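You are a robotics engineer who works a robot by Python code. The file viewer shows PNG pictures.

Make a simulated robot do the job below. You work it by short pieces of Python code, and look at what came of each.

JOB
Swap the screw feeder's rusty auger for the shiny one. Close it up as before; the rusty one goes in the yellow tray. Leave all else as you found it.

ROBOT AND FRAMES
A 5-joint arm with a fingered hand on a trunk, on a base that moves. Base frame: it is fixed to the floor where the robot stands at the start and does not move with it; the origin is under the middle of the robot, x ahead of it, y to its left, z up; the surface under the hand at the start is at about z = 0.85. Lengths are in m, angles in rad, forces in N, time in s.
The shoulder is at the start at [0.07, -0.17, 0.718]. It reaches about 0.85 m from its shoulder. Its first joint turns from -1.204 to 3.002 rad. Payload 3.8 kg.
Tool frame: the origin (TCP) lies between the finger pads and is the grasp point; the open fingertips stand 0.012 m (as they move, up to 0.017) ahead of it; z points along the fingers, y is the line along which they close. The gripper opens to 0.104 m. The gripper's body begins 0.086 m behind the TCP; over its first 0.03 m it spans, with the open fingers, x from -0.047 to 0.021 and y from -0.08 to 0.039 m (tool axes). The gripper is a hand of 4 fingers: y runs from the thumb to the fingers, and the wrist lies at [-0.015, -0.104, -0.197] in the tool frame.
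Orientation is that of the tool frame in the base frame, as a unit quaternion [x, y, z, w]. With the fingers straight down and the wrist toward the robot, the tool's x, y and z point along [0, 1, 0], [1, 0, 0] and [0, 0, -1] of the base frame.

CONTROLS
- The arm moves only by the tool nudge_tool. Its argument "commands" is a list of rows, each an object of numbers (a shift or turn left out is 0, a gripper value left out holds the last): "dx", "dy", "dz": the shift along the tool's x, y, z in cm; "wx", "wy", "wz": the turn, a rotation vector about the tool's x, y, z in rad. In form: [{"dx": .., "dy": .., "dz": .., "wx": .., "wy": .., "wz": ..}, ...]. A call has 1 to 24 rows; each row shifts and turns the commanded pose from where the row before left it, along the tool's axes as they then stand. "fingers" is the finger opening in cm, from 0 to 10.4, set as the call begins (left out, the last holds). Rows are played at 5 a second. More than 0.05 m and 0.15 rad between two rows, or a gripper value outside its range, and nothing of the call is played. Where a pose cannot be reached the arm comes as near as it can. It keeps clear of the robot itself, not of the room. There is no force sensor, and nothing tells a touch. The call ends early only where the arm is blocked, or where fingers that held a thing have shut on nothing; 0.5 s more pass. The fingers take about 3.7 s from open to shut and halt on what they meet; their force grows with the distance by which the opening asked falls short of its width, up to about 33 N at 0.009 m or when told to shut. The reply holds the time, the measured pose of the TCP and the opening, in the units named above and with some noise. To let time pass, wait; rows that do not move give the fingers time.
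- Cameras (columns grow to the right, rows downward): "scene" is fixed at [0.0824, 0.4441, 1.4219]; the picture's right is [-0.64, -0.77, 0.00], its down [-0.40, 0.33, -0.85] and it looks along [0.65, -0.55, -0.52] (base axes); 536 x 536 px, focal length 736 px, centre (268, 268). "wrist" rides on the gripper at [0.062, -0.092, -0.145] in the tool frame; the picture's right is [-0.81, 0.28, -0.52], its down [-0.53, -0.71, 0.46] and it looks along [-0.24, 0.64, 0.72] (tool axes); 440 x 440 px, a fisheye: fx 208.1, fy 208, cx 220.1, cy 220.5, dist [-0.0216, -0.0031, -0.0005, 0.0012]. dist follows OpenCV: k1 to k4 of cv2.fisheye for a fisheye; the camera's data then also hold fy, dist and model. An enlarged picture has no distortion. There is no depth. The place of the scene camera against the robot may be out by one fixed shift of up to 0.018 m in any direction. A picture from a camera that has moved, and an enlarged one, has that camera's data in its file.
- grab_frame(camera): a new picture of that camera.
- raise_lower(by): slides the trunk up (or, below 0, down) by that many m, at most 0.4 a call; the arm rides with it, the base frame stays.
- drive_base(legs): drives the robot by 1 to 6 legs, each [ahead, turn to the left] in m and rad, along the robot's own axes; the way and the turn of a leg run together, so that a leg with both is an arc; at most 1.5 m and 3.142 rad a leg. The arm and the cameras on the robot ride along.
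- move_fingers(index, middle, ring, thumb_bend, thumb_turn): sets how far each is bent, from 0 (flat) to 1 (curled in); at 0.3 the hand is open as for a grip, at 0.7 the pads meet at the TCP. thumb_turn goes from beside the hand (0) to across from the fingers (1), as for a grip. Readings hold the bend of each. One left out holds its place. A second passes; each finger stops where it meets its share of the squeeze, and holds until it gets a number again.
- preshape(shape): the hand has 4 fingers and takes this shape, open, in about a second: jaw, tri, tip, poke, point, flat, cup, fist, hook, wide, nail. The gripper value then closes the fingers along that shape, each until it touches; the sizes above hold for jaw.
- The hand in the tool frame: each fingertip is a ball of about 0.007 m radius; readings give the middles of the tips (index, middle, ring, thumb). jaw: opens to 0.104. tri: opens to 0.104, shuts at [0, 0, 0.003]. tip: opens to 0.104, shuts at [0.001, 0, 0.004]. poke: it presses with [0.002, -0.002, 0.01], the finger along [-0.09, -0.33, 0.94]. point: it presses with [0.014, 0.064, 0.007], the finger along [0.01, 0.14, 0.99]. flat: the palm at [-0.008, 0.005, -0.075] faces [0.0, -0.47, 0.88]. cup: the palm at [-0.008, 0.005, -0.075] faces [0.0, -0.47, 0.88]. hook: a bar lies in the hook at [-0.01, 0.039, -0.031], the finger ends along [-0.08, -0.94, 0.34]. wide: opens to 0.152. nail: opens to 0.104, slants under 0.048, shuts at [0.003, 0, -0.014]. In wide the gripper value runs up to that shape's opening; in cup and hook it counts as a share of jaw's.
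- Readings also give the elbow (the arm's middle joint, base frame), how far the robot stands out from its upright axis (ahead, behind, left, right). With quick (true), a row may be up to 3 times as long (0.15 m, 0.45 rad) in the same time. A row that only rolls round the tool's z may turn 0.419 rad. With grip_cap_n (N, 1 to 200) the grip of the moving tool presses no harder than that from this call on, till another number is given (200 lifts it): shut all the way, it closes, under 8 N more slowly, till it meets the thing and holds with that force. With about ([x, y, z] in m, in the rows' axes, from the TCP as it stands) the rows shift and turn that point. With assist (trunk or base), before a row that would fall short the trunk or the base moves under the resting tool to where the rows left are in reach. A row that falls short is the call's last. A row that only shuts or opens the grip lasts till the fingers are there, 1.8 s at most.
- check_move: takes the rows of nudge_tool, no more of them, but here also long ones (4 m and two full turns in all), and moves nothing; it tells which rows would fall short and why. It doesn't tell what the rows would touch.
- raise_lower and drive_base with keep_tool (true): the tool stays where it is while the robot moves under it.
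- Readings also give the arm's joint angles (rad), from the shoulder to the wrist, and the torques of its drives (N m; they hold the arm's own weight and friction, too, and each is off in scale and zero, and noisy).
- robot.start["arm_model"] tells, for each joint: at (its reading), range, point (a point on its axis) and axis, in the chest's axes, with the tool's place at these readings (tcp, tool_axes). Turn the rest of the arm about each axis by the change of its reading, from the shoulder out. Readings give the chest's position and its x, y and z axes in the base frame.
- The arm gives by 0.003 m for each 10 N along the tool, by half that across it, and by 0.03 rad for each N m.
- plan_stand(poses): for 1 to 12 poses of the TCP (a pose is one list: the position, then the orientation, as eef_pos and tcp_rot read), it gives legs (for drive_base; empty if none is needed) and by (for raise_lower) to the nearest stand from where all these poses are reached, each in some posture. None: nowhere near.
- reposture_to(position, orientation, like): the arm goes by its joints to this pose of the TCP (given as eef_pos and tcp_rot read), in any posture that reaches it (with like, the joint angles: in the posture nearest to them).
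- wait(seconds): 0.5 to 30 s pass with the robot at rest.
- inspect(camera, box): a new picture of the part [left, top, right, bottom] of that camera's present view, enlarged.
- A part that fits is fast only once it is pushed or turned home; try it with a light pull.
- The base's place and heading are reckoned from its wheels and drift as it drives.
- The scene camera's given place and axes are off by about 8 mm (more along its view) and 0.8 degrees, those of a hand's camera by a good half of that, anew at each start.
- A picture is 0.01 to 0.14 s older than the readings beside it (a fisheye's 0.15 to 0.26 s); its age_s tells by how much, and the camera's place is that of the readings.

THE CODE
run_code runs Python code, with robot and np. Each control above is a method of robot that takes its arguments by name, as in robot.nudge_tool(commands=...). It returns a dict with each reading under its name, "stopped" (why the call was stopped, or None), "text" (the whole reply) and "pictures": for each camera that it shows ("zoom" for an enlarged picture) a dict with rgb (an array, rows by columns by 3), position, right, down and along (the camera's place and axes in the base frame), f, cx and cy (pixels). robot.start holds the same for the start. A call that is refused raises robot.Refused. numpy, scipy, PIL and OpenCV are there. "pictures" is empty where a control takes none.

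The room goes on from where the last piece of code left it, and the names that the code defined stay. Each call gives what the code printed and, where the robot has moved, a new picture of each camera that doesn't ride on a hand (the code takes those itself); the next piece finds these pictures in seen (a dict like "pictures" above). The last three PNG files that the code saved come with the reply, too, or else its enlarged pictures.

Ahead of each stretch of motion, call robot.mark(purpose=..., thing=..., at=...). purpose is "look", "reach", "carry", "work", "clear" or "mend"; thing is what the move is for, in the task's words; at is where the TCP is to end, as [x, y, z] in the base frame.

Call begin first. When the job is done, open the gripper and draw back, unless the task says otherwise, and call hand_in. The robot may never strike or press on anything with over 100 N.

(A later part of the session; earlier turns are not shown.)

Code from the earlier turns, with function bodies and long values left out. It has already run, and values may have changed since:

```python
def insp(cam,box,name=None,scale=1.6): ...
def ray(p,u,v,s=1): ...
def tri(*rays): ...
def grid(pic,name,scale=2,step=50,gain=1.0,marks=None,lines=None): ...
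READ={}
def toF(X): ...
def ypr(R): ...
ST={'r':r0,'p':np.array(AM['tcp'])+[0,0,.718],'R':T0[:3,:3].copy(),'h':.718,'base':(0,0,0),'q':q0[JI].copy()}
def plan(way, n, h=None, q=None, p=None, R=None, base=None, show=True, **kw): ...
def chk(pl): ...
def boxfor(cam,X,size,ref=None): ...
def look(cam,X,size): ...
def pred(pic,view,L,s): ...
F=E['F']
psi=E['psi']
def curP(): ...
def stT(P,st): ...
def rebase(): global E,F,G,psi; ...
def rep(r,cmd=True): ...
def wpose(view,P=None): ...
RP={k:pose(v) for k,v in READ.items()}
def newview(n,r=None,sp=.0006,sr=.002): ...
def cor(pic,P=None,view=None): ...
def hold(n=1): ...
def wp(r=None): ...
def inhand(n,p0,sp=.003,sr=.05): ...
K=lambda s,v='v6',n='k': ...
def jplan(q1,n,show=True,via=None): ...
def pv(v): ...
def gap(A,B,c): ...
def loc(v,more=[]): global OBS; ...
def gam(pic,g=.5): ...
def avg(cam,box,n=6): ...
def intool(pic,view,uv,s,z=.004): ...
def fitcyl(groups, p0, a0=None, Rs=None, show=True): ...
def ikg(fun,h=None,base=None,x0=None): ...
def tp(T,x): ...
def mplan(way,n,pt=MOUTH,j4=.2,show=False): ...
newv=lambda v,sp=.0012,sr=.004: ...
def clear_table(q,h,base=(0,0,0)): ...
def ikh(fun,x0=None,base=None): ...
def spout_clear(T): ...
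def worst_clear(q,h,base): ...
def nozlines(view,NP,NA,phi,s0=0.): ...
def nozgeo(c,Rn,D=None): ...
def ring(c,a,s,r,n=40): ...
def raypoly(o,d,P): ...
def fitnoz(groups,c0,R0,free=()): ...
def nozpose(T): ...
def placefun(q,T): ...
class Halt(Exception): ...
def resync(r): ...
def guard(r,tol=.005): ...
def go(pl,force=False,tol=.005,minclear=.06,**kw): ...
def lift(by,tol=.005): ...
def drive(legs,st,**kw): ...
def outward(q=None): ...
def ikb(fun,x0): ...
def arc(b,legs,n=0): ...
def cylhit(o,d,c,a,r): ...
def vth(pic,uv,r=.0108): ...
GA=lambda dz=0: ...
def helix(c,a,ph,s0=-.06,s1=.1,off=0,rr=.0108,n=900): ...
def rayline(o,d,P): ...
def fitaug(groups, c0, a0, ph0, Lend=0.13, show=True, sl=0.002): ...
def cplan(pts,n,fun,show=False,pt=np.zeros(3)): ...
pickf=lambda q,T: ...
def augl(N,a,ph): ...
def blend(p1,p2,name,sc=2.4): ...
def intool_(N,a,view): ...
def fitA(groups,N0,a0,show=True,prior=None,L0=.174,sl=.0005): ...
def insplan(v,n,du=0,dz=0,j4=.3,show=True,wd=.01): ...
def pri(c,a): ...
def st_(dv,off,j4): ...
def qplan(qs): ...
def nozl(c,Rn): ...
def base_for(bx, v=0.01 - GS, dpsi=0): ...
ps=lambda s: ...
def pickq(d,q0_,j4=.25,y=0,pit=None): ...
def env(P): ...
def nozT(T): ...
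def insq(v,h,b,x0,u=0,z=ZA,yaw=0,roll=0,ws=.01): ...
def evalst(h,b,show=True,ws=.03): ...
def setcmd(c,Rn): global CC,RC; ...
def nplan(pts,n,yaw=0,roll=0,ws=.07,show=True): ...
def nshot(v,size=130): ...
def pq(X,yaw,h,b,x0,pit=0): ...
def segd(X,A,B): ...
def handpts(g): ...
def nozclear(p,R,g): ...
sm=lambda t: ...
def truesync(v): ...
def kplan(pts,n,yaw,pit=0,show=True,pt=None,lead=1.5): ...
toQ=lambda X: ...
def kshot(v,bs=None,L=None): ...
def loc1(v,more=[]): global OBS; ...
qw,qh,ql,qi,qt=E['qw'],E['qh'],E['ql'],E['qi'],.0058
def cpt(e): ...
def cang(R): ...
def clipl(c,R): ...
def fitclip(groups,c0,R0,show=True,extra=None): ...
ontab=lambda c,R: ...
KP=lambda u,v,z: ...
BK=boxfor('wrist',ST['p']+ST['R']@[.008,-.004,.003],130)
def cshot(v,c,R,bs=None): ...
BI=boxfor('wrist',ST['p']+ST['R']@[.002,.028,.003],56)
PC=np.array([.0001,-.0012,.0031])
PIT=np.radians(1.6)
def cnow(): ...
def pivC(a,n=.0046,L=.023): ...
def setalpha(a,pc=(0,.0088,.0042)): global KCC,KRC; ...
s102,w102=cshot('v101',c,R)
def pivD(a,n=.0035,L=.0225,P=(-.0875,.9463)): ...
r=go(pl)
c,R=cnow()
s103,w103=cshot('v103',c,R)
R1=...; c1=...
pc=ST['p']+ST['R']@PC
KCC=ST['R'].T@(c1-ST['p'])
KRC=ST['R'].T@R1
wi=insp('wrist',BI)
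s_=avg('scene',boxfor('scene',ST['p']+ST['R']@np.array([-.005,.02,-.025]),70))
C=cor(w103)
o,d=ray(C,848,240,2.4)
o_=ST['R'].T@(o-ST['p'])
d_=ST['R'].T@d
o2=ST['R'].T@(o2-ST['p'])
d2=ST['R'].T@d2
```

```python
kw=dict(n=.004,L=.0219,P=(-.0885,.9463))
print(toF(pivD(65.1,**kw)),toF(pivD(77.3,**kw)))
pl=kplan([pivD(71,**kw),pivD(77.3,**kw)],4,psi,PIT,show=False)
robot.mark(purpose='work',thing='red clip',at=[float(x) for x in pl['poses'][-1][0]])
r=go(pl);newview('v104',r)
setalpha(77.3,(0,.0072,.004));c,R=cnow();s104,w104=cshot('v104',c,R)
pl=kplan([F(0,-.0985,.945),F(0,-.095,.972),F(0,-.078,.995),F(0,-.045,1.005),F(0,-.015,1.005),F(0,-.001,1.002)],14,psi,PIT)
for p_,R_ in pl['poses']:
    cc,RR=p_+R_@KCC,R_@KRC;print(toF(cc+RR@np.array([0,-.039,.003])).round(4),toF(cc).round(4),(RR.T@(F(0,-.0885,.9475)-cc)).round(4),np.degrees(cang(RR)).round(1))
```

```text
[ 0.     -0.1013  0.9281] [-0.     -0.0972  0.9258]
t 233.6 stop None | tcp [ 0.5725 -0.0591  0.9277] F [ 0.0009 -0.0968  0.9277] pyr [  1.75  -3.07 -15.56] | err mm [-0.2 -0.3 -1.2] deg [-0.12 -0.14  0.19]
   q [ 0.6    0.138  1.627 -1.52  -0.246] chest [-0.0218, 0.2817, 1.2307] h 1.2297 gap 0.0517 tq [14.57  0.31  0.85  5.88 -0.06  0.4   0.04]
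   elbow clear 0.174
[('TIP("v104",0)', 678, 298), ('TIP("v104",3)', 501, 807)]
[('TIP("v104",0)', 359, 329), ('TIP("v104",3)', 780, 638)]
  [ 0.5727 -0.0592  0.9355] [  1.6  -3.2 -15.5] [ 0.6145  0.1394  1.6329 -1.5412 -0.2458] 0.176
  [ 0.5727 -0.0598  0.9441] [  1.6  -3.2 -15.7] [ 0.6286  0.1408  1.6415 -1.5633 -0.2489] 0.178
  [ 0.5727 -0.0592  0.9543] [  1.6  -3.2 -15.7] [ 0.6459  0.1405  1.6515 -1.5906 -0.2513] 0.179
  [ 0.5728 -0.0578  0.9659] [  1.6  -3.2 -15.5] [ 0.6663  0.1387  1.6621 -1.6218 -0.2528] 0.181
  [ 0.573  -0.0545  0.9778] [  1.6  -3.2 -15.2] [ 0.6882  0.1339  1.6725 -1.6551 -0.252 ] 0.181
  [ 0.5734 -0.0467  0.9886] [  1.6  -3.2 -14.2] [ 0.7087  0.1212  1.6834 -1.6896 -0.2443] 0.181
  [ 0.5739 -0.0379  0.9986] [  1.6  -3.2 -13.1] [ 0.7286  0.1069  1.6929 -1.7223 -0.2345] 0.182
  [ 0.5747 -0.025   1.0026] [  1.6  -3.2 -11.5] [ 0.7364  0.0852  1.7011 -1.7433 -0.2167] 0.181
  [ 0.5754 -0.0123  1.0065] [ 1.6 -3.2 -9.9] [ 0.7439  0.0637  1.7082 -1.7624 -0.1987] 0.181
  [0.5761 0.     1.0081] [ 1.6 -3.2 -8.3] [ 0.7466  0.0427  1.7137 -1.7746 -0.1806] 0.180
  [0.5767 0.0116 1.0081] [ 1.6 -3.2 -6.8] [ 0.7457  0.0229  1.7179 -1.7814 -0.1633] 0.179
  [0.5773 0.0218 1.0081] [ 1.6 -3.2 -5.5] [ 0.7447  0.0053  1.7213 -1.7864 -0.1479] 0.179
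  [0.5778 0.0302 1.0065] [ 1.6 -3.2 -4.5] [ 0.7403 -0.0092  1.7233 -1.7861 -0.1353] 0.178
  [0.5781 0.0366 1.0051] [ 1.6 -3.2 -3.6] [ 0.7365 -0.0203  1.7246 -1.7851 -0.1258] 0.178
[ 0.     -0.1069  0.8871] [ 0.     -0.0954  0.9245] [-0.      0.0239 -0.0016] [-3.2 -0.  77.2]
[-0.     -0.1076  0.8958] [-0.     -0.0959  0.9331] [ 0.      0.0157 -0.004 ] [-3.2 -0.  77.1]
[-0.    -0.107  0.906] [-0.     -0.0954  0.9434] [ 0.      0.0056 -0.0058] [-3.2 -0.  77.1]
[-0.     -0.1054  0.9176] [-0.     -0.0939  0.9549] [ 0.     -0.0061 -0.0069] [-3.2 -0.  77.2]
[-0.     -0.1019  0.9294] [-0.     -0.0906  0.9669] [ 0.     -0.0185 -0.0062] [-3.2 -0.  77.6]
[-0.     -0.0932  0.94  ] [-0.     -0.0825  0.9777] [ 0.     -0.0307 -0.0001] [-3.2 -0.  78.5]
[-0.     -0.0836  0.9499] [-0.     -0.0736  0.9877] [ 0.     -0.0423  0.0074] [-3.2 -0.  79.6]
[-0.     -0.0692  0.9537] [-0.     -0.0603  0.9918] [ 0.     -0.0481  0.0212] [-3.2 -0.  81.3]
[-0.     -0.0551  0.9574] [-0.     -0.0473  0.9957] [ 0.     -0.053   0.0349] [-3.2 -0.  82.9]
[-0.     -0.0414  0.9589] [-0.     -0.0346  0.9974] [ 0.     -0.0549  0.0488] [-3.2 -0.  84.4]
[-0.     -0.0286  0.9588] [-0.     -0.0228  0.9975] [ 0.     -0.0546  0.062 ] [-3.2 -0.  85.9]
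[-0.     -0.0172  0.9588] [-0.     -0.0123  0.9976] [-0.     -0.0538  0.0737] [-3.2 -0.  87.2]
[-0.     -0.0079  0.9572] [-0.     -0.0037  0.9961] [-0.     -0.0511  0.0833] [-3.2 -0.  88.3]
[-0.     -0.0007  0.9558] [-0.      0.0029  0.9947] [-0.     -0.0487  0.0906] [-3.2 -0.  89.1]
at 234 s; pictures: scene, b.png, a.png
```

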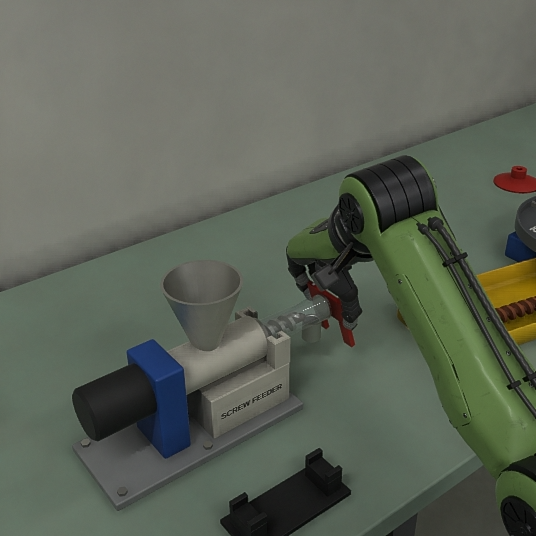

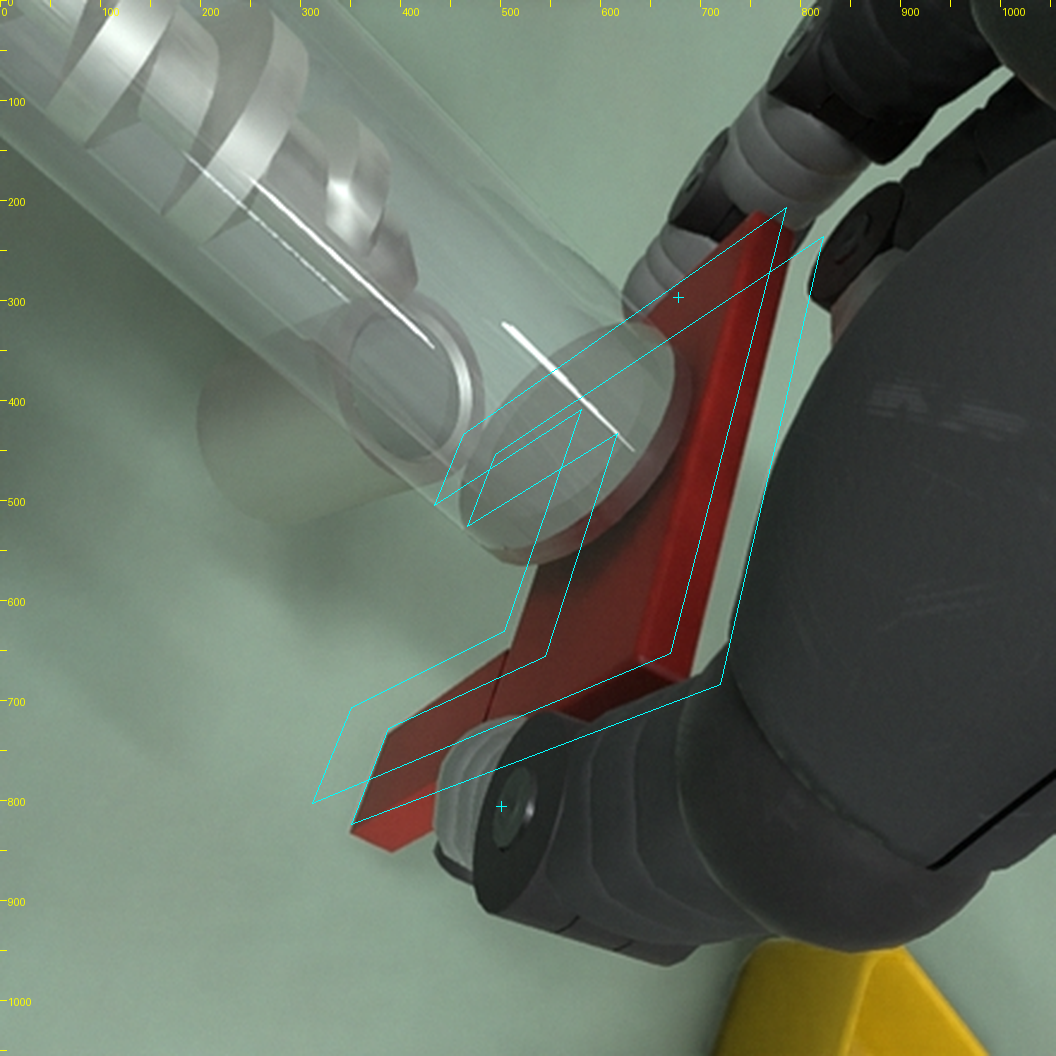

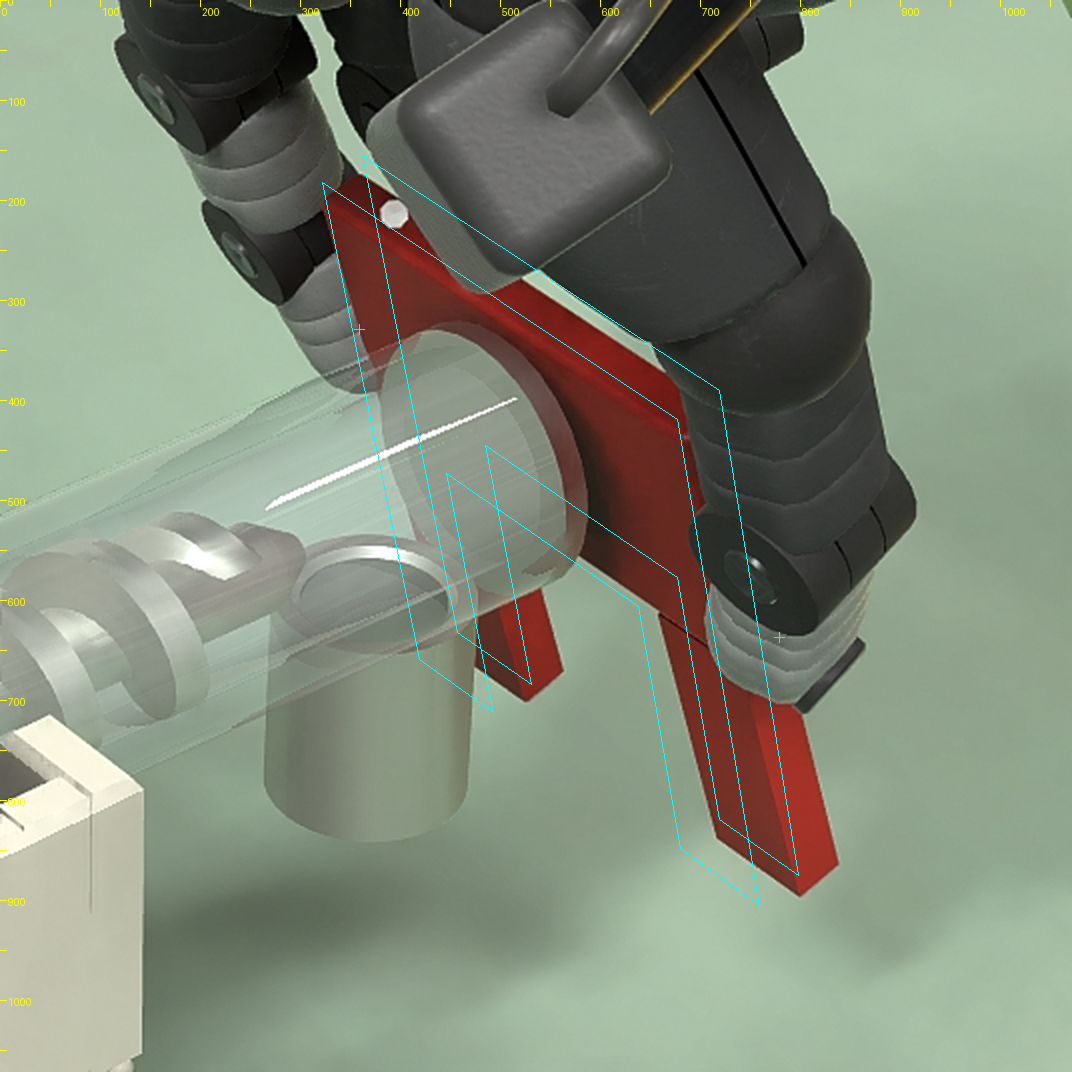

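```python
c2,R2=fitclip([(s104,'v104',2,[('Q(qw,qh,0)',323,200),('Q(qw,qh)',359,172),('Q(-qw,qh,0)',684,441),('Q(-qw,-ql,0)',800,897),('Q(-qw,-ql)',839,865),('Q(-qi,-ql,0)',717,838),('Q(qi,-ql,0)',527,702),('Q(qi,-ql)',564,671),('Q(-qi,0,0)',658,614)]),
 (w104,'v104',2.4,[('Q(qw,qh,0)',756,207),('Q(qw,qh)',797,232),('Q(-qw,qh,0)',638,657),('Q(-qw,qh)',687,682),('Q(-qw,-ql,0)',349,832),('Q(-qw,-ql)',392,852),('Q(-qi,-ql,0)',387,730),('Q(-qi,0,0)',508,650)])],c,R)
pc=ST['p']+ST['R']@PC
print('pinch in clip frame',R2.T@(pc-c2), 'F',toF(pc))
print('cap edge in clip',R2.T@(F(0,-.0885,.9463)-c2))
for k in ('v101','v103','v104'): print(k,READ[k]['joint torques'],READ[k]['fingertips'],toF(RP[k][0]))
```

```text
clip [ 0.5717 -0.0597  0.9156] F [ 0.0001 -0.0975  0.9156] yaw,side,alpha [-2.3  0.1 71.9] sd [0.6 0.7 0.7] [0.2 0.4 0.2] res [-8. 11. -5.  7. -8.  6.  1. -6. -1. -7.  3. -3.  2. -0.  2. -0. -2.  0.  2.  4.  2.  5.  4.  2.  8.  5. -5. -5. -8. -6. -7.  1. -1. -3.]
pinch in clip frame [-0.0001  0.0098  0.0029] F [-0.     -0.0972  0.9258]
cap edge in clip [0.0001 0.0319 0.001 ]
v101 [13.59, 0.92, 1.12, 5.68, -0.04, 0.43, 0.02] [[-0.0006, 0.0331, 0.0037], [-0.0086, -0.0029, -0.0577], [-0.0251, -0.0055, -0.0645], [0.0006, -0.0351, 0.0025]] [-0.0047 -0.1181  0.9508]
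v103 [14.87, 1.5, 0.72, 6.0, -0.04, 0.35, 0.02] [[-0.0006, 0.0331, 0.0037], [-0.0086, -0.0029, -0.0577], [-0.0251, -0.0055, -0.0645], [0.0006, -0.0351, 0.0025]] [-0.0049 -0.1082  0.9318]
v104 [14.57, 0.31, 0.85, 5.88, -0.06, 0.4, 0.04] [[-0.0006, 0.0331, 0.0037], [-0.0086, -0.0029, -0.0577], [-0.0251, -0.0055, -0.0645], [0.0006, -0.0351, 0.0025]] [-0.0047 -0.1047  0.9277]
at 234 s; pictures: none, as the robot has not moved
```

```python
pl=kplan([F(0,-.095,.9258)],2,psi,PIT,show=False)
robot.mark(purpose='work',thing='red clip',at=[float(x) for x in pl['poses'][-1][0]])
r=go(pl);newview('v105',r)
setalpha(77.5,(0,.0086,.0033));c,R=cnow();s105,w105=cshot('v105',c,R)
pl=kplan([F(0,-.0965,.945),F(0,-.096,.975),F(0,-.084,.999),F(0,-.05,1.008),F(0,-.015,1.007),F(0,-.0005,1.003)],14,psi,PIT,show=False)
robot.mark(purpose='carry',thing='red clip',at=[float(x) for x in pl['poses'][-1][0]])
r=go(pl);newview('v106',r)
c,R=cnow();s106,w106=cshot('v106',c,R,boxfor('scene',F(0,0,.975),120))
```

```text
t 234.2 stop None | tcp [ 0.572  -0.0586  0.928 ] F [ 0.0004 -0.0964  0.928 ] pyr [  1.66  -3.05 -15.32] | err mm [-0.9 -2.  -0.8] deg [-0.15 -0.05  0.19]
   q [ 0.599  0.134  1.63  -1.522 -0.246] chest [-0.0217, 0.2817, 1.2307] h 1.2297 gap 0.0517 tq [13.85  0.16  0.85  6.76 -0.15  0.42  0.03]
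   elbow clear 0.174
[('TIP("v105",0)', 678, 298), ('TIP("v105",3)', 501, 807)]
[('TIP("v105",0)', 370, 321), ('TIP("v105",3)', 791, 628)]
t 237.3 stop None | tcp [0.5779 0.0378 1.0059] F [0.0008 0.0002 1.0059] pyr [ 1.89 -3.18 -3.51] | err mm [-0.3  0.7 -0.2] deg [ 0.06 -0.29  0.05]
   q [ 0.73  -0.023  1.735 -1.782 -0.124] chest [-0.0216, 0.2821, 1.2306] h 1.2297 gap 0.0517 tq [15.24 -0.34  1.04  5.92 -0.06  0.59  0.03]
   elbow clear 0.177
[('TIP("v106",0)', 678, 298), ('TIP("v106",3)', 501, 807)]
[('TIP("v106",0)', 368, 214), ('TIP("v106",3)', 720, 485)]
at 237 s; pictures: scene, b.png, a.png
```

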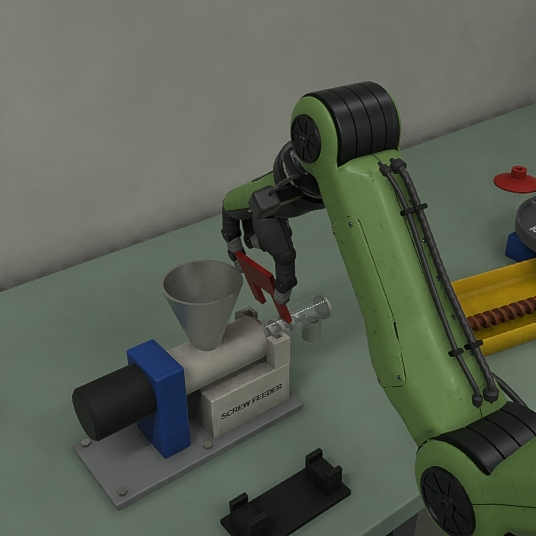

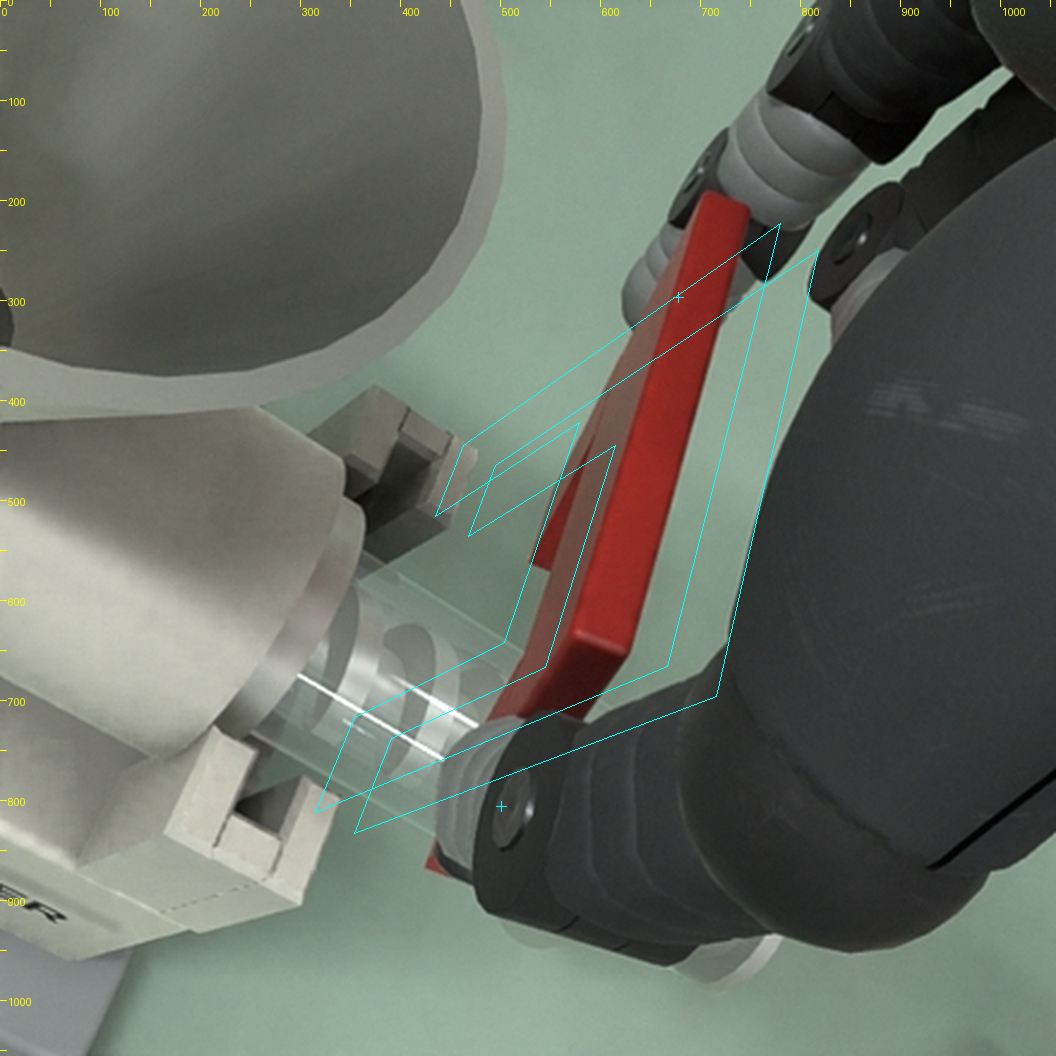

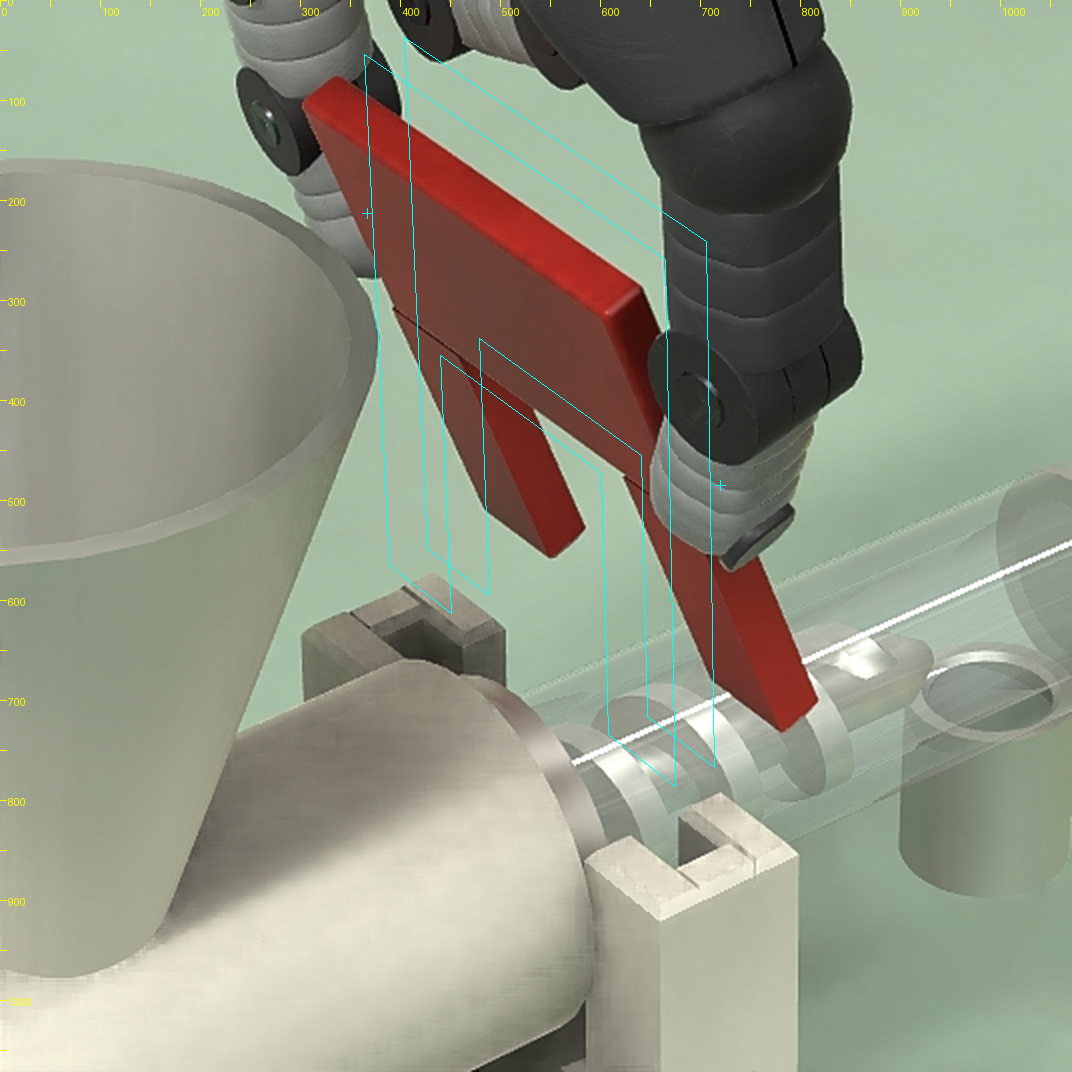

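```python
c3,R3=fitclip([(s106,'v106',2,[('Q(qw,qh,0)',300,100),('Q(qw,qh)',338,73),('Q(-qw,qh,0)',604,315),('Q(-qw,qh)',640,285),('Q(-qw,-ql,0)',783,732),('Q(-qw,-ql)',818,700),('Q(-qi,-ql,0)',712,680),('Q(qi,-ql,0)',552,558),('Q(qi,-ql)',586,528),('Q(qw,-ql,0)',487,511),('Q(-qi,0,0)',622,477),('Q(qw,0,0)',393,308)]),
 (w106,'v106',2.4,[('Q(qw,qh,0)',703,189),('Q(qw,qh)',751,207),('Q(-qw,qh,0)',573,634),('Q(-qw,qh)',627,655),('Q(-qw,-ql,0)',425,868),('Q(qi,-ql,0)',529,562)])],c,R)
pc=ST['p']+ST['R']@PC
print('pinch in clip frame',R3.T@(pc-c3), 'F',toF(pc))
from PIL import Image
wn=insp('wrist',BK)
ims=[np.asarray(x['rgb']) for x in (w103,w104,w105,w106,wn,w102)]
M=np.vstack([np.hstack(ims[:3]),np.hstack(ims[3:])]).astype(float)*1.6
Image.fromarray(M.clip(0,255).astype('uint8')).save('a.png')
for k in ('v104','v105','v106'): print(k,READ[k]['fingertips'],READ[k]['bend'])
```

```text
clip [0.5771 0.0373 0.9932] F [ 0.     -0.0003  0.9932] yaw,side,alpha [-2.8  0.3 69.4] sd [0.3 0.3 0.4] [0.2 0.2 0.2] res [ 2.  4.  1.  1. -0. -0.  3. -3. -4. -4. -3. -3. -1. -3. -1. -0. -0.  0.  1. -0.  1. -4.  2.  1. -1.  3. -2.  3. -6. -2.  0.  0. -1. -3. -3.  3.]
pinch in clip frame [0.     0.0091 0.0037] F [-0.     -0.0005  1.003 ]
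v104 [[-0.0006, 0.0331, 0.0037], [-0.0086, -0.0029, -0.0577], [-0.0251, -0.0055, -0.0645], [0.0006, -0.0351, 0.0025]] [0.5, 1.0, 1.0, 0.5, 1.0]
v105 [[-0.0006, 0.0331, 0.0037], [-0.0086, -0.0029, -0.0577], [-0.0251, -0.0055, -0.0645], [0.0006, -0.0351, 0.0025]] [0.5, 1.0, 1.0, 0.5, 1.0]
v106 [[-0.0006, 0.0331, 0.0037], [-0.0086, -0.0029, -0.0577], [-0.0251, -0.0055, -0.0645], [0.0006, -0.0351, 0.0025]] [0.5, 1.0, 1.0, 0.5, 1.0]
at 237 s; pictures: a.png
```

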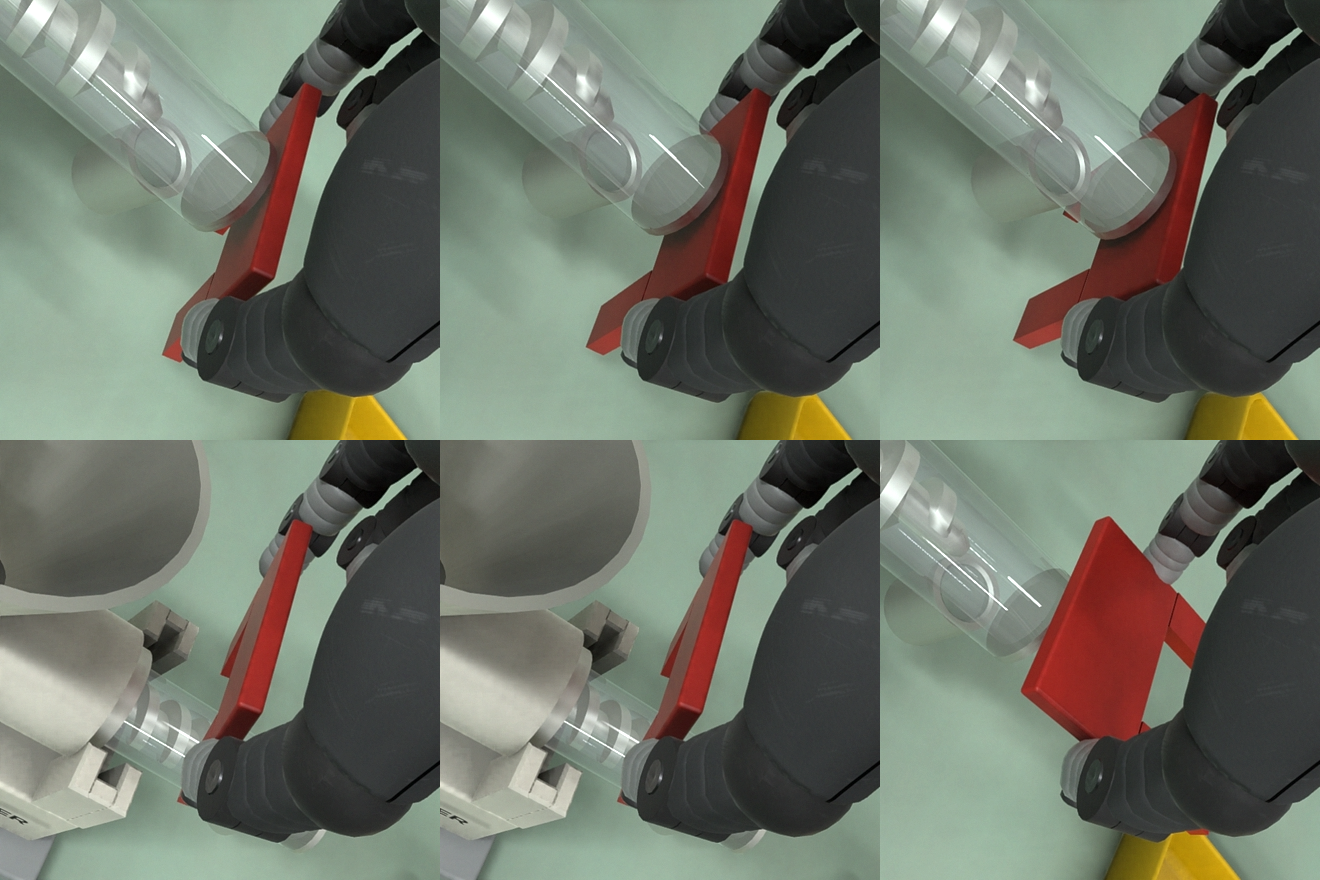

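```python
def postl():
    L=[]
    for s in(1,-1):
        L.append([F(s*u,v,.947) for u,v in((.0217,.0103),(.036,.0103),(.036,-.0103),(.0217,-.0103),(.0217,-.0034),(.030,-.0034),(.030,.0034),(.0217,.0034),(.0217,.0103))])
    return L
sp=avg('scene',boxfor('scene',F(0,-.005,.952),70));grid(cor(sp),'a.png',2,gain=1.5,lines=postl()+clipl(c3,R3))
wp=avg('wrist',boxfor('wrist',F(0,-.005,.952),74));grid(cor(wp),'b.png',2.4,gain=1.6,lines=postl()+clipl(c3,R3))
```

```text
at 237 s; pictures: a.png, b.png
```

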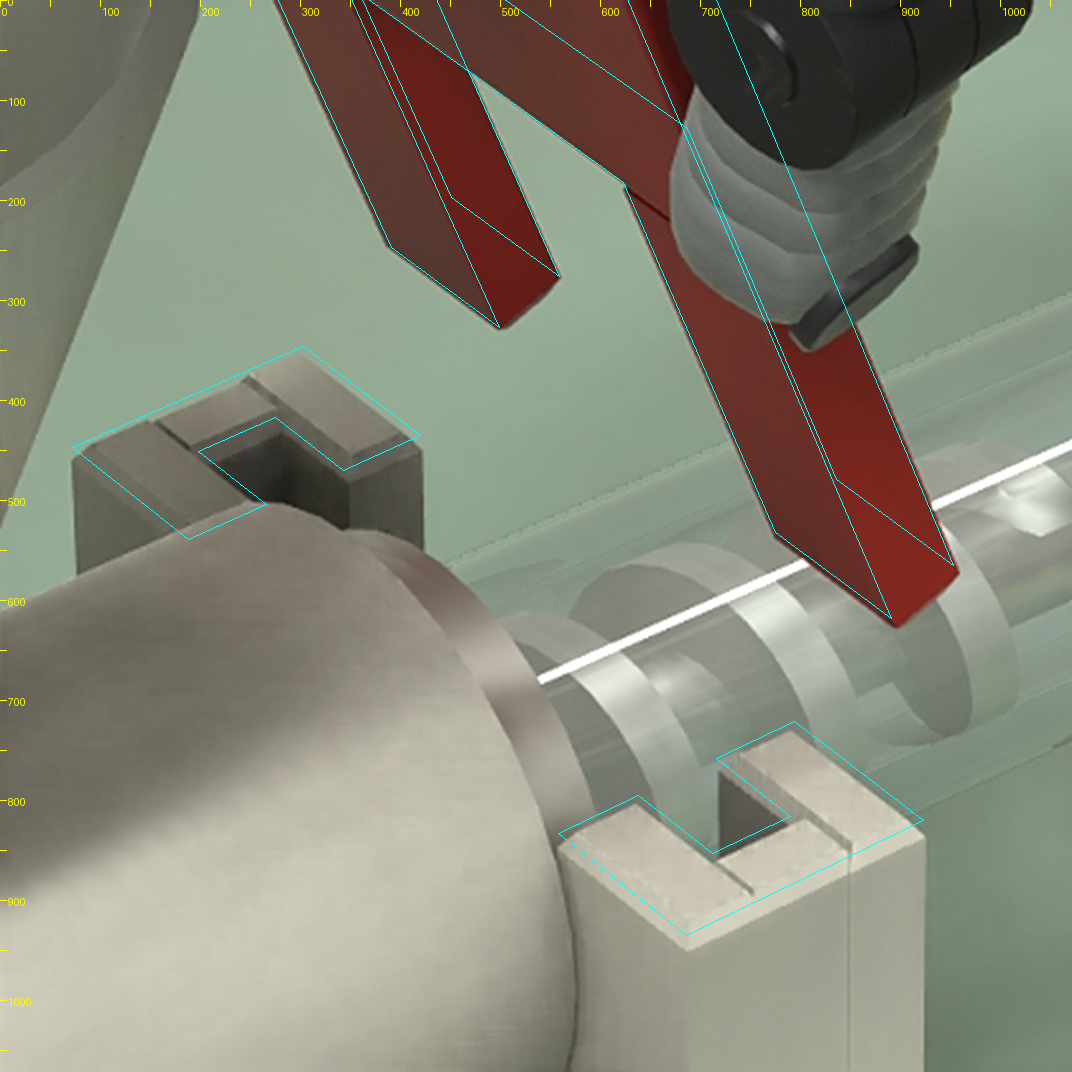

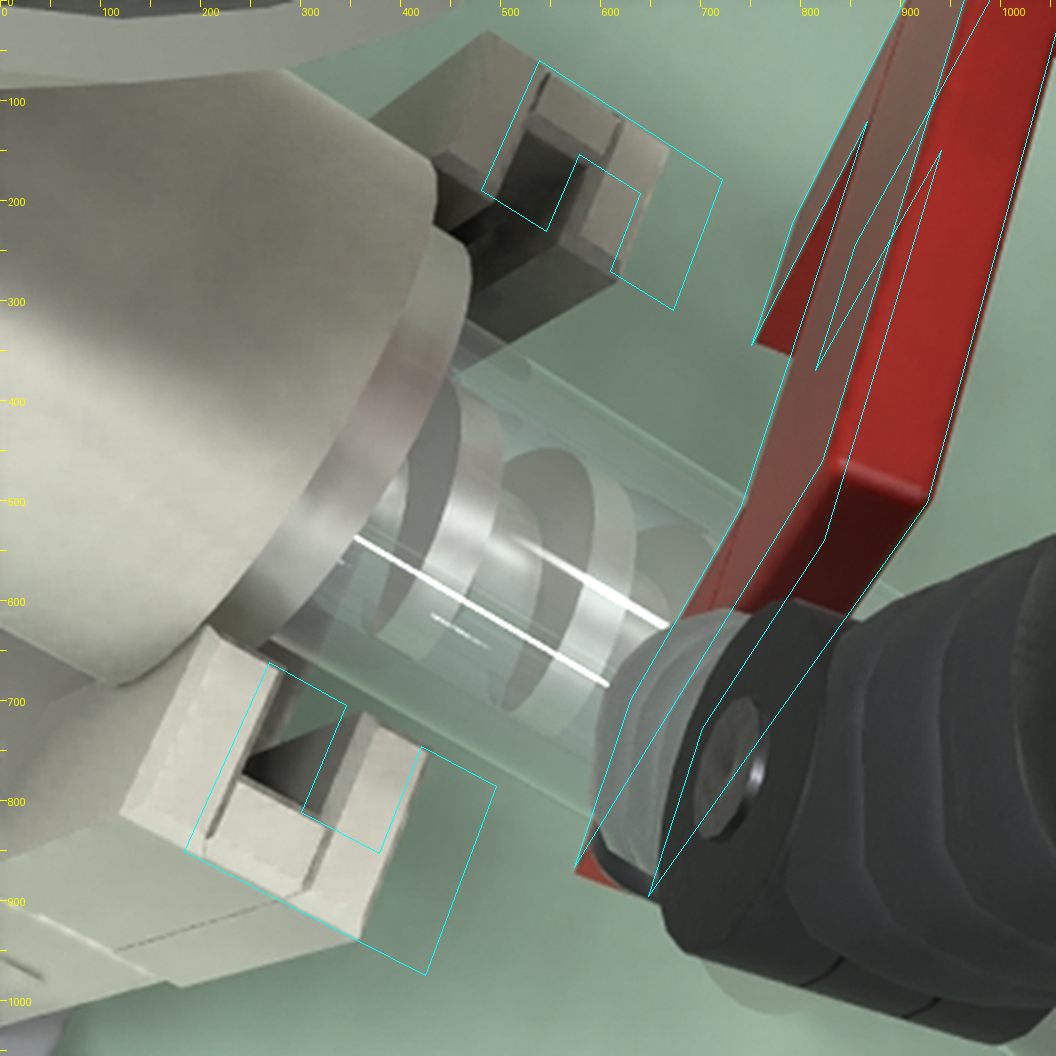

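```python
CS,CW=cor(sp),cor(wp)
print(CS['position'],CW['position'])
for nm,a,b in [((-.036,.0103),(688,951),(120,812)),((-.036,-.0103),(925,836),(359,940)),((-.0217,.0103),(560,849),(205,625)),((.036,.0103),(72,460),(484,32)),((.0217,-.0103),(422,448),(616,281)),((.0217,-.0034),(350,481),(556,243)),((-.0217,-.0034),(719,772),(356,712)),
  ('foot qi',(500,331),(752,341)),('foot -qw',(897,628),(574,872))]:
    X,e=tri(ray(CS,*a,2),ray(CW,*b,2.4));print(nm,toF(X),e)
```

```text
[0.0848 0.4449 1.4183] [0.4898 0.1105 1.135 ]
(-0.036, 0.0103) [-0.0373  0.0142  0.9481] [0.0023, 0.0023]
(-0.036, -0.0103) [-0.0372 -0.0063  0.9477] [0.0024, 0.0024]
(-0.0217, 0.0103) [-0.0237  0.0146  0.9489] [0.0024, 0.0024]
(0.036, 0.0103) [0.0298 0.0166 0.9529] [0.0018, 0.0018]
(0.0217, -0.0103) [ 0.0169 -0.0041  0.9516] [0.0022, 0.0022]
(0.0217, -0.0034) [0.0168 0.0023 0.9517] [0.0022, 0.0022]
(-0.0217, -0.0034) [-0.0239  0.0011  0.949 ] [0.0024, 0.0024]
foot qi [ 0.017  -0.0138  0.9573] [0.0002, 0.0002]
foot -qw [-0.028  -0.0142  0.957 ] [0.0, 0.0]
at 237 s; pictures: none, as the robot has not moved
```

```python
print(wp.get('age_s'),sp.get('age_s'))
r=robot.wait(seconds=.5);rep(r);newview('v107',r)
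sp=avg('scene',boxfor('scene',F(0,-.005,.952),70));grid(cor(sp),'a.png',2,gain=1.5,lines=postl()+clipl(c3,R3))
wp=avg('wrist',boxfor('wrist',F(0,-.005,.952),74));grid(cor(wp),'b.png',2.4,gain=1.6,lines=postl()+clipl(c3,R3))
```

```text
0.213 0.062
t 237.8 stop None | tcp [0.5779 0.0376 1.0059] F [0.0008 0.     1.0059] pyr [ 1.89 -3.18 -3.51] | err mm [-0.3  0.5 -0.2] deg [ 0.06 -0.29  0.05]
   q [ 0.73  -0.023  1.735 -1.782 -0.124] chest [-0.0217, 0.282, 1.2307] h 1.2297 gap 0.0517 tq [15.39 -0.39  0.9   5.59 -0.07  0.5   0.  ]
at 238 s; pictures: scene, a.png, b.png
```

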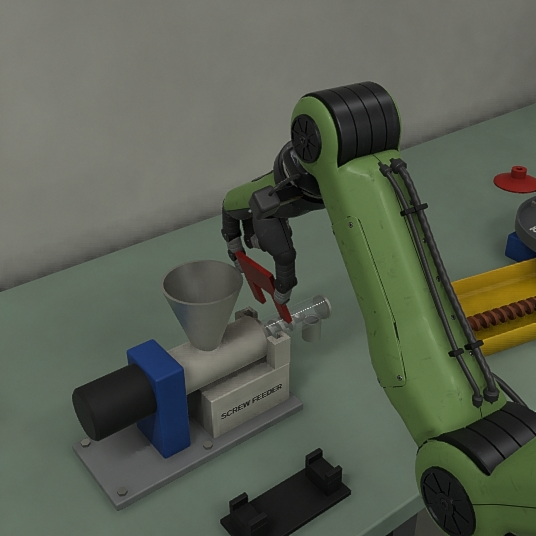

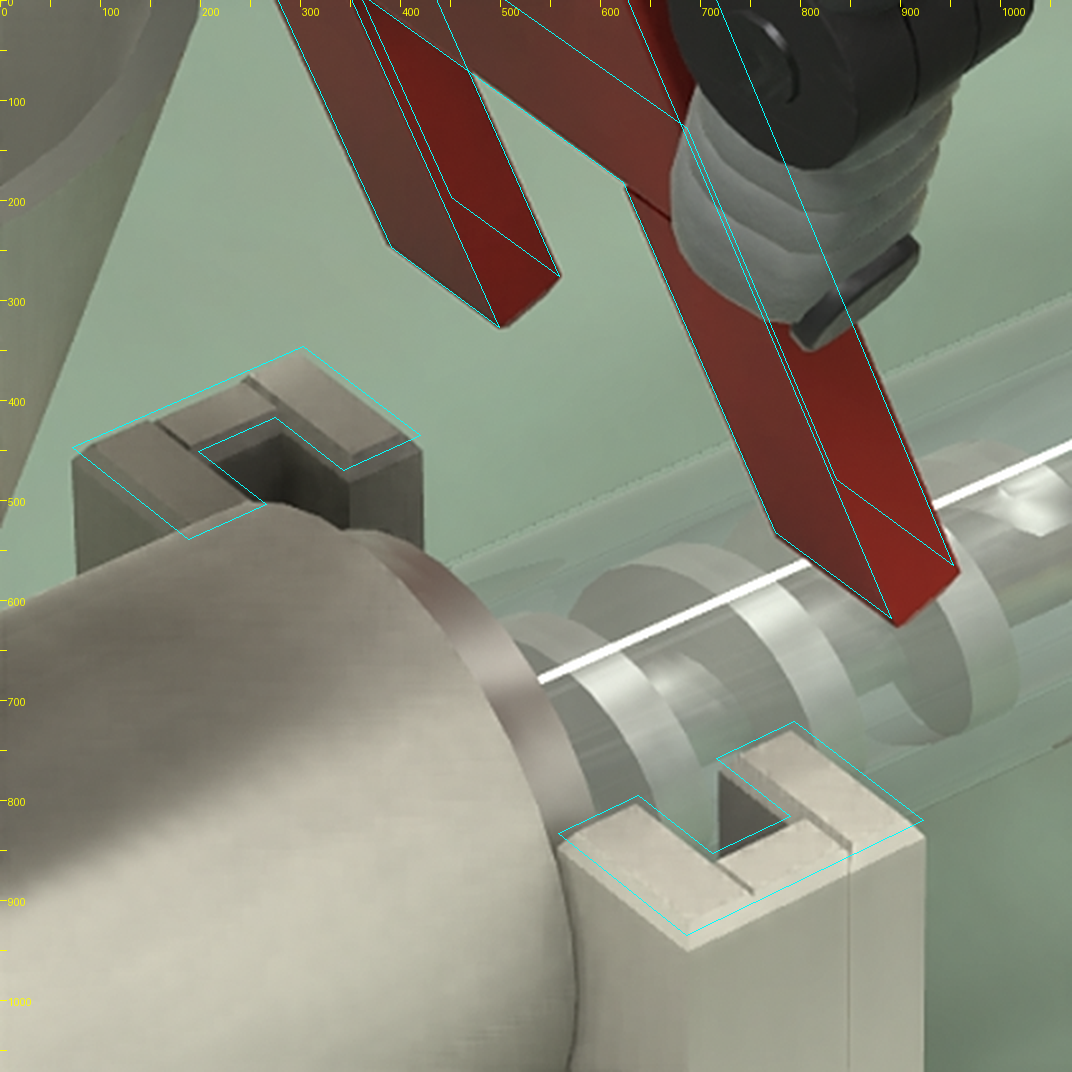

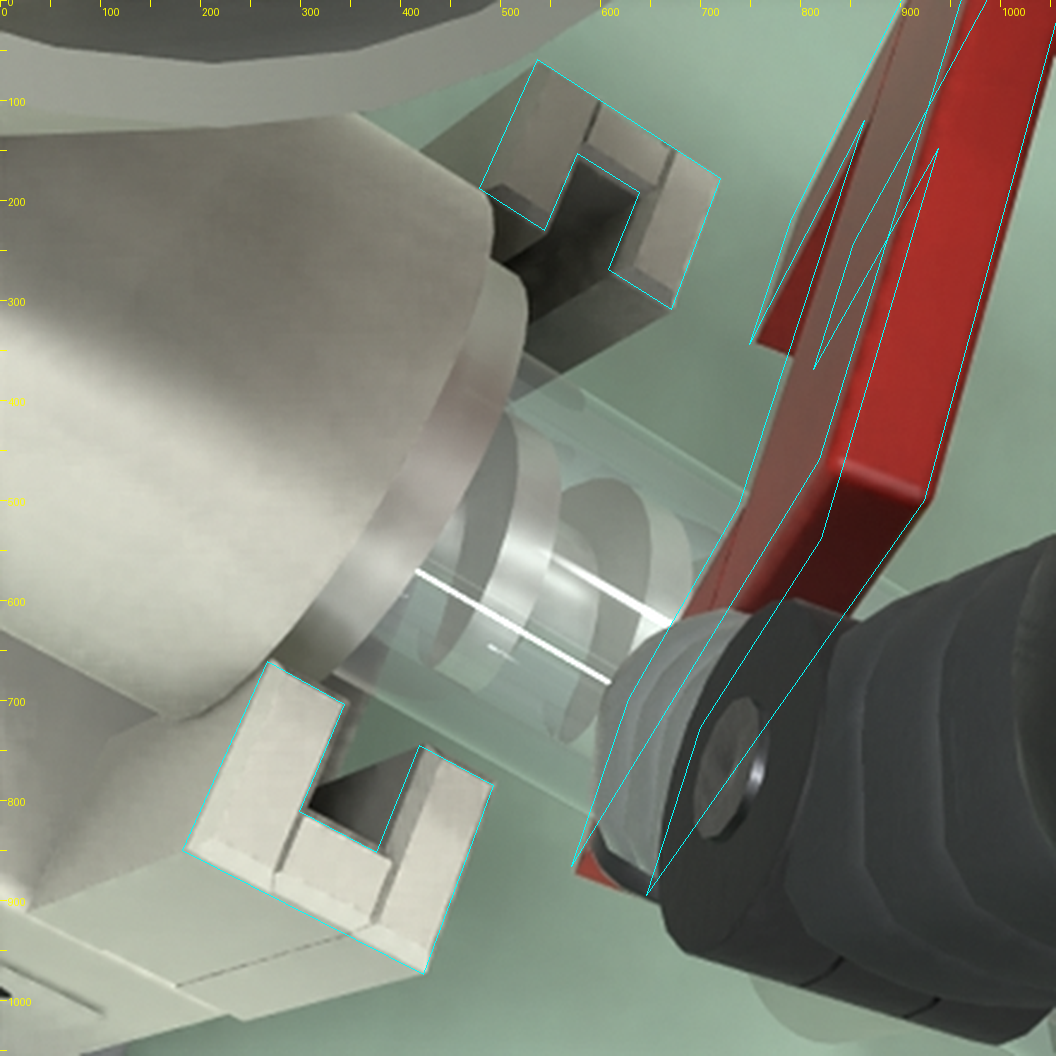

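```python
CS,CW=cor(sp),cor(wp)
D=[]
for nm,a,b in [((-.036,.0103),(688,951),(185,848)),((-.036,-.0103),(925,836),(428,973)),((-.0217,.0103),(560,849),(268,660)),((.036,.0103),(72,460),(538,61)),((.0217,-.0103),(422,448),(672,311)),((.0217,-.0034),(350,481),(611,272)),((-.0217,-.0034),(719,772),(420,745)),((.030,-.0034),(281,433),(638,195))]:
    X,e=tri(ray(CS,*a,2),ray(CW,*b,2.4));print(nm,toF(X),e);D.append(toF(X)-np.array([*nm,.947]))
print('post offset',np.mean(D,0))
for nm,a,b in [('Q(qi,-ql,0)',(501,329),(755,342)),('Q(-qw,-ql,0)',(898,627),(576,873))]:
    X,e=tri(ray(CS,*a,2),ray(CW,*b,2.4));print(nm,toF(X),e,toF(c3+R3@cpt(nm)))
c4,R4=fitclip([(sp,'v107',2,[('Q(-qw,-ql,0)',898,627),('Q(-qw,-ql)',960,573),('Q(-qi,-ql,0)',775,537),('Q(qi,-ql,0)',501,329),('Q(qi,-ql)',562,277),('Q(qw,-ql,0)',388,248),('Q(-qi,0,0)',623,187)]),
 (wp,'v107',2.4,[('Q(-qw,qh,0)',835,461),('Q(-qw,qh)',930,500),('Q(-qw,-ql,0)',576,873),('Q(qi,-ql,0)',755,342)]),
 (w106,'v107',2.4,[('Q(qw,qh,0)',703,189),('Q(qw,qh)',751,207)])],c3,R3)
KCC=ST['R'].T@(c4-ST['p']);KRC=ST['R'].T@R4
for e in ('Q(-qw,-ql,0)','Q(-qw,-ql)','Q(qw,-ql,0)','Q(qw,-ql)'): print(e,toF(c4+R4@cpt(e)))
```

```text
(-0.036, 0.0103) [-0.0351  0.0095  0.9448] [0.0, 0.0]
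(-0.036, -0.0103) [-0.035  -0.0114  0.9446] [0.0002, 0.0002]
(-0.0217, 0.0103) [-0.0208  0.0096  0.9448] [0.0, 0.0]
(0.036, 0.0103) [0.0373 0.0095 0.9449] [0.0, 0.0]
(0.0217, -0.0103) [ 0.0229 -0.0113  0.9448] [0.0, 0.0]
(0.0217, -0.0034) [ 0.0228 -0.0046  0.9449] [0.0001, 0.0001]
(-0.0217, -0.0034) [-0.021  -0.0042  0.9451] [0.0, 0.0]
(0.03, -0.0034) [ 0.0312 -0.0044  0.9446] [0.0002, 0.0002]
post offset [ 0.001  -0.0009 -0.0022]
Q(qi,-ql,0) [ 0.0173 -0.0143  0.9571] [0.0, 0.0] [ 0.016  -0.0133  0.9583]
Q(-qw,-ql,0) [-0.0279 -0.0145  0.9569] [0.0001, 0.0001] [-0.0282 -0.0137  0.958 ]
clip [0.5777 0.0366 0.9924] F [ 0.0007 -0.001   0.9924] yaw,side,alpha [-2.8  0.4 69.5] sd [0.3 0.3 0.4] [0.1 0.2 0.1] res [ -6.  -6.  -6.  -5.   1.  -2.  -0.   1.  -1.   2.   5.   1.   3.  -3.  -8.  -0.   1.   1.   0. -10.  -3.   2.   0.   5.  -1.   6.]
Q(-qw,-ql,0) [-0.0274 -0.0143  0.9571]
Q(-qw,-ql) [-0.0274 -0.0198  0.9592]
Q(qw,-ql,0) [ 0.0295 -0.0139  0.9575]
Q(qw,-ql) [ 0.0296 -0.0193  0.9596]
at 238 s; pictures: none, as the robot has not moved
```

```python
rim=[[F(.04*np.cos(t),.072+.04*np.sin(t),1.03) for t in np.linspace(0,2*np.pi,40)]]
sh=insp('scene',boxfor('scene',F(0,.045,1.01),140));grid(cor(sh),'a.png',2,gain=1.5,lines=rim)
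wh=insp('wrist',boxfor('wrist',F(0,.045,1.02),170));grid(cor(wh),'b.png',2.4,gain=1.5,lines=rim)
FOOT=KCC+KRC@np.array([0,-ql,qt/2])
def SL(u,v,d): return F(.001+u,-.0009+v,.9448-d)
pl=kplan([SL(0,-.006,-.011),SL(0,-.0003,-.0075),SL(0,-.0003,-.004),SL(0,-.0004,.0015)],8,psi-.005,PIT,pt=FOOT)
for p_,R_ in pl['poses']:
    cc,RR=p_+R_@KCC,R_@KRC;print(toF(p_+R_@FOOT).round(4),toF(cc+RR@np.array([0,qh,0])).round(4),np.degrees(cang(RR)).round(1))
```

```text
[0.5783 0.039  1.0057] [ 1.6 -3.3 -3.3] [ 0.7373 -0.0244  1.7253 -1.7872 -0.1214] 0.178
  [0.5784 0.0417 1.005 ] [ 1.6 -3.3 -2.9] [ 0.7355 -0.029   1.7258 -1.7864 -0.1164] 0.178
  [0.5786 0.0449 1.0042] [ 1.6 -3.4 -2.5] [ 0.7333 -0.0344  1.7263 -1.7854 -0.1104] 0.177
  [0.5788 0.0481 1.0026] [ 1.6 -3.4 -2. ] [ 0.7294 -0.0399  1.7265 -1.7823 -0.1044] 0.177
  [0.5789 0.0511 1.0006] [ 1.6 -3.5 -1.6] [ 0.7247 -0.045   1.7264 -1.7781 -0.0987] 0.177
  [0.5789 0.051  0.9969] [ 1.6 -3.5 -1.6] [ 0.7171 -0.0449  1.725  -1.7692 -0.099 ] 0.176
  [0.5789 0.051  0.9938] [ 1.6 -3.5 -1.6] [ 0.7109 -0.0448  1.7238 -1.7616 -0.0993] 0.176
  [0.5789 0.051  0.9916] [ 1.6 -3.5 -1.6] [ 0.7065 -0.0447  1.7228 -1.7563 -0.0996] 0.176
[ 0.001  -0.0147  0.9578] [0.0004 0.0132 1.0253] [-2.8  0.4 69.8]
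[ 0.001  -0.0117  0.957 ] [0.0004 0.0158 1.0247] [-2.9  0.4 70.2]
[ 0.001  -0.0081  0.9561] [0.0004 0.0188 1.024 ] [-2.9  0.4 70.6]
[ 0.001  -0.0046  0.9544] [0.0004 0.0218 1.0225] [-3.   0.4 71.1]
[ 0.001  -0.0012  0.9523] [0.0004 0.0247 1.0206] [-3.1  0.4 71.5]
[ 0.001  -0.0012  0.9486] [0.0004 0.0247 1.0169] [-3.1  0.4 71.5]
[ 0.001  -0.0013  0.9455] [0.0004 0.0246 1.0138] [-3.1  0.4 71.5]
[ 0.001  -0.0013  0.9433] [0.0004 0.0246 1.0116] [-3.1  0.4 71.5]
at 238 s; pictures: a.png, b.png
```

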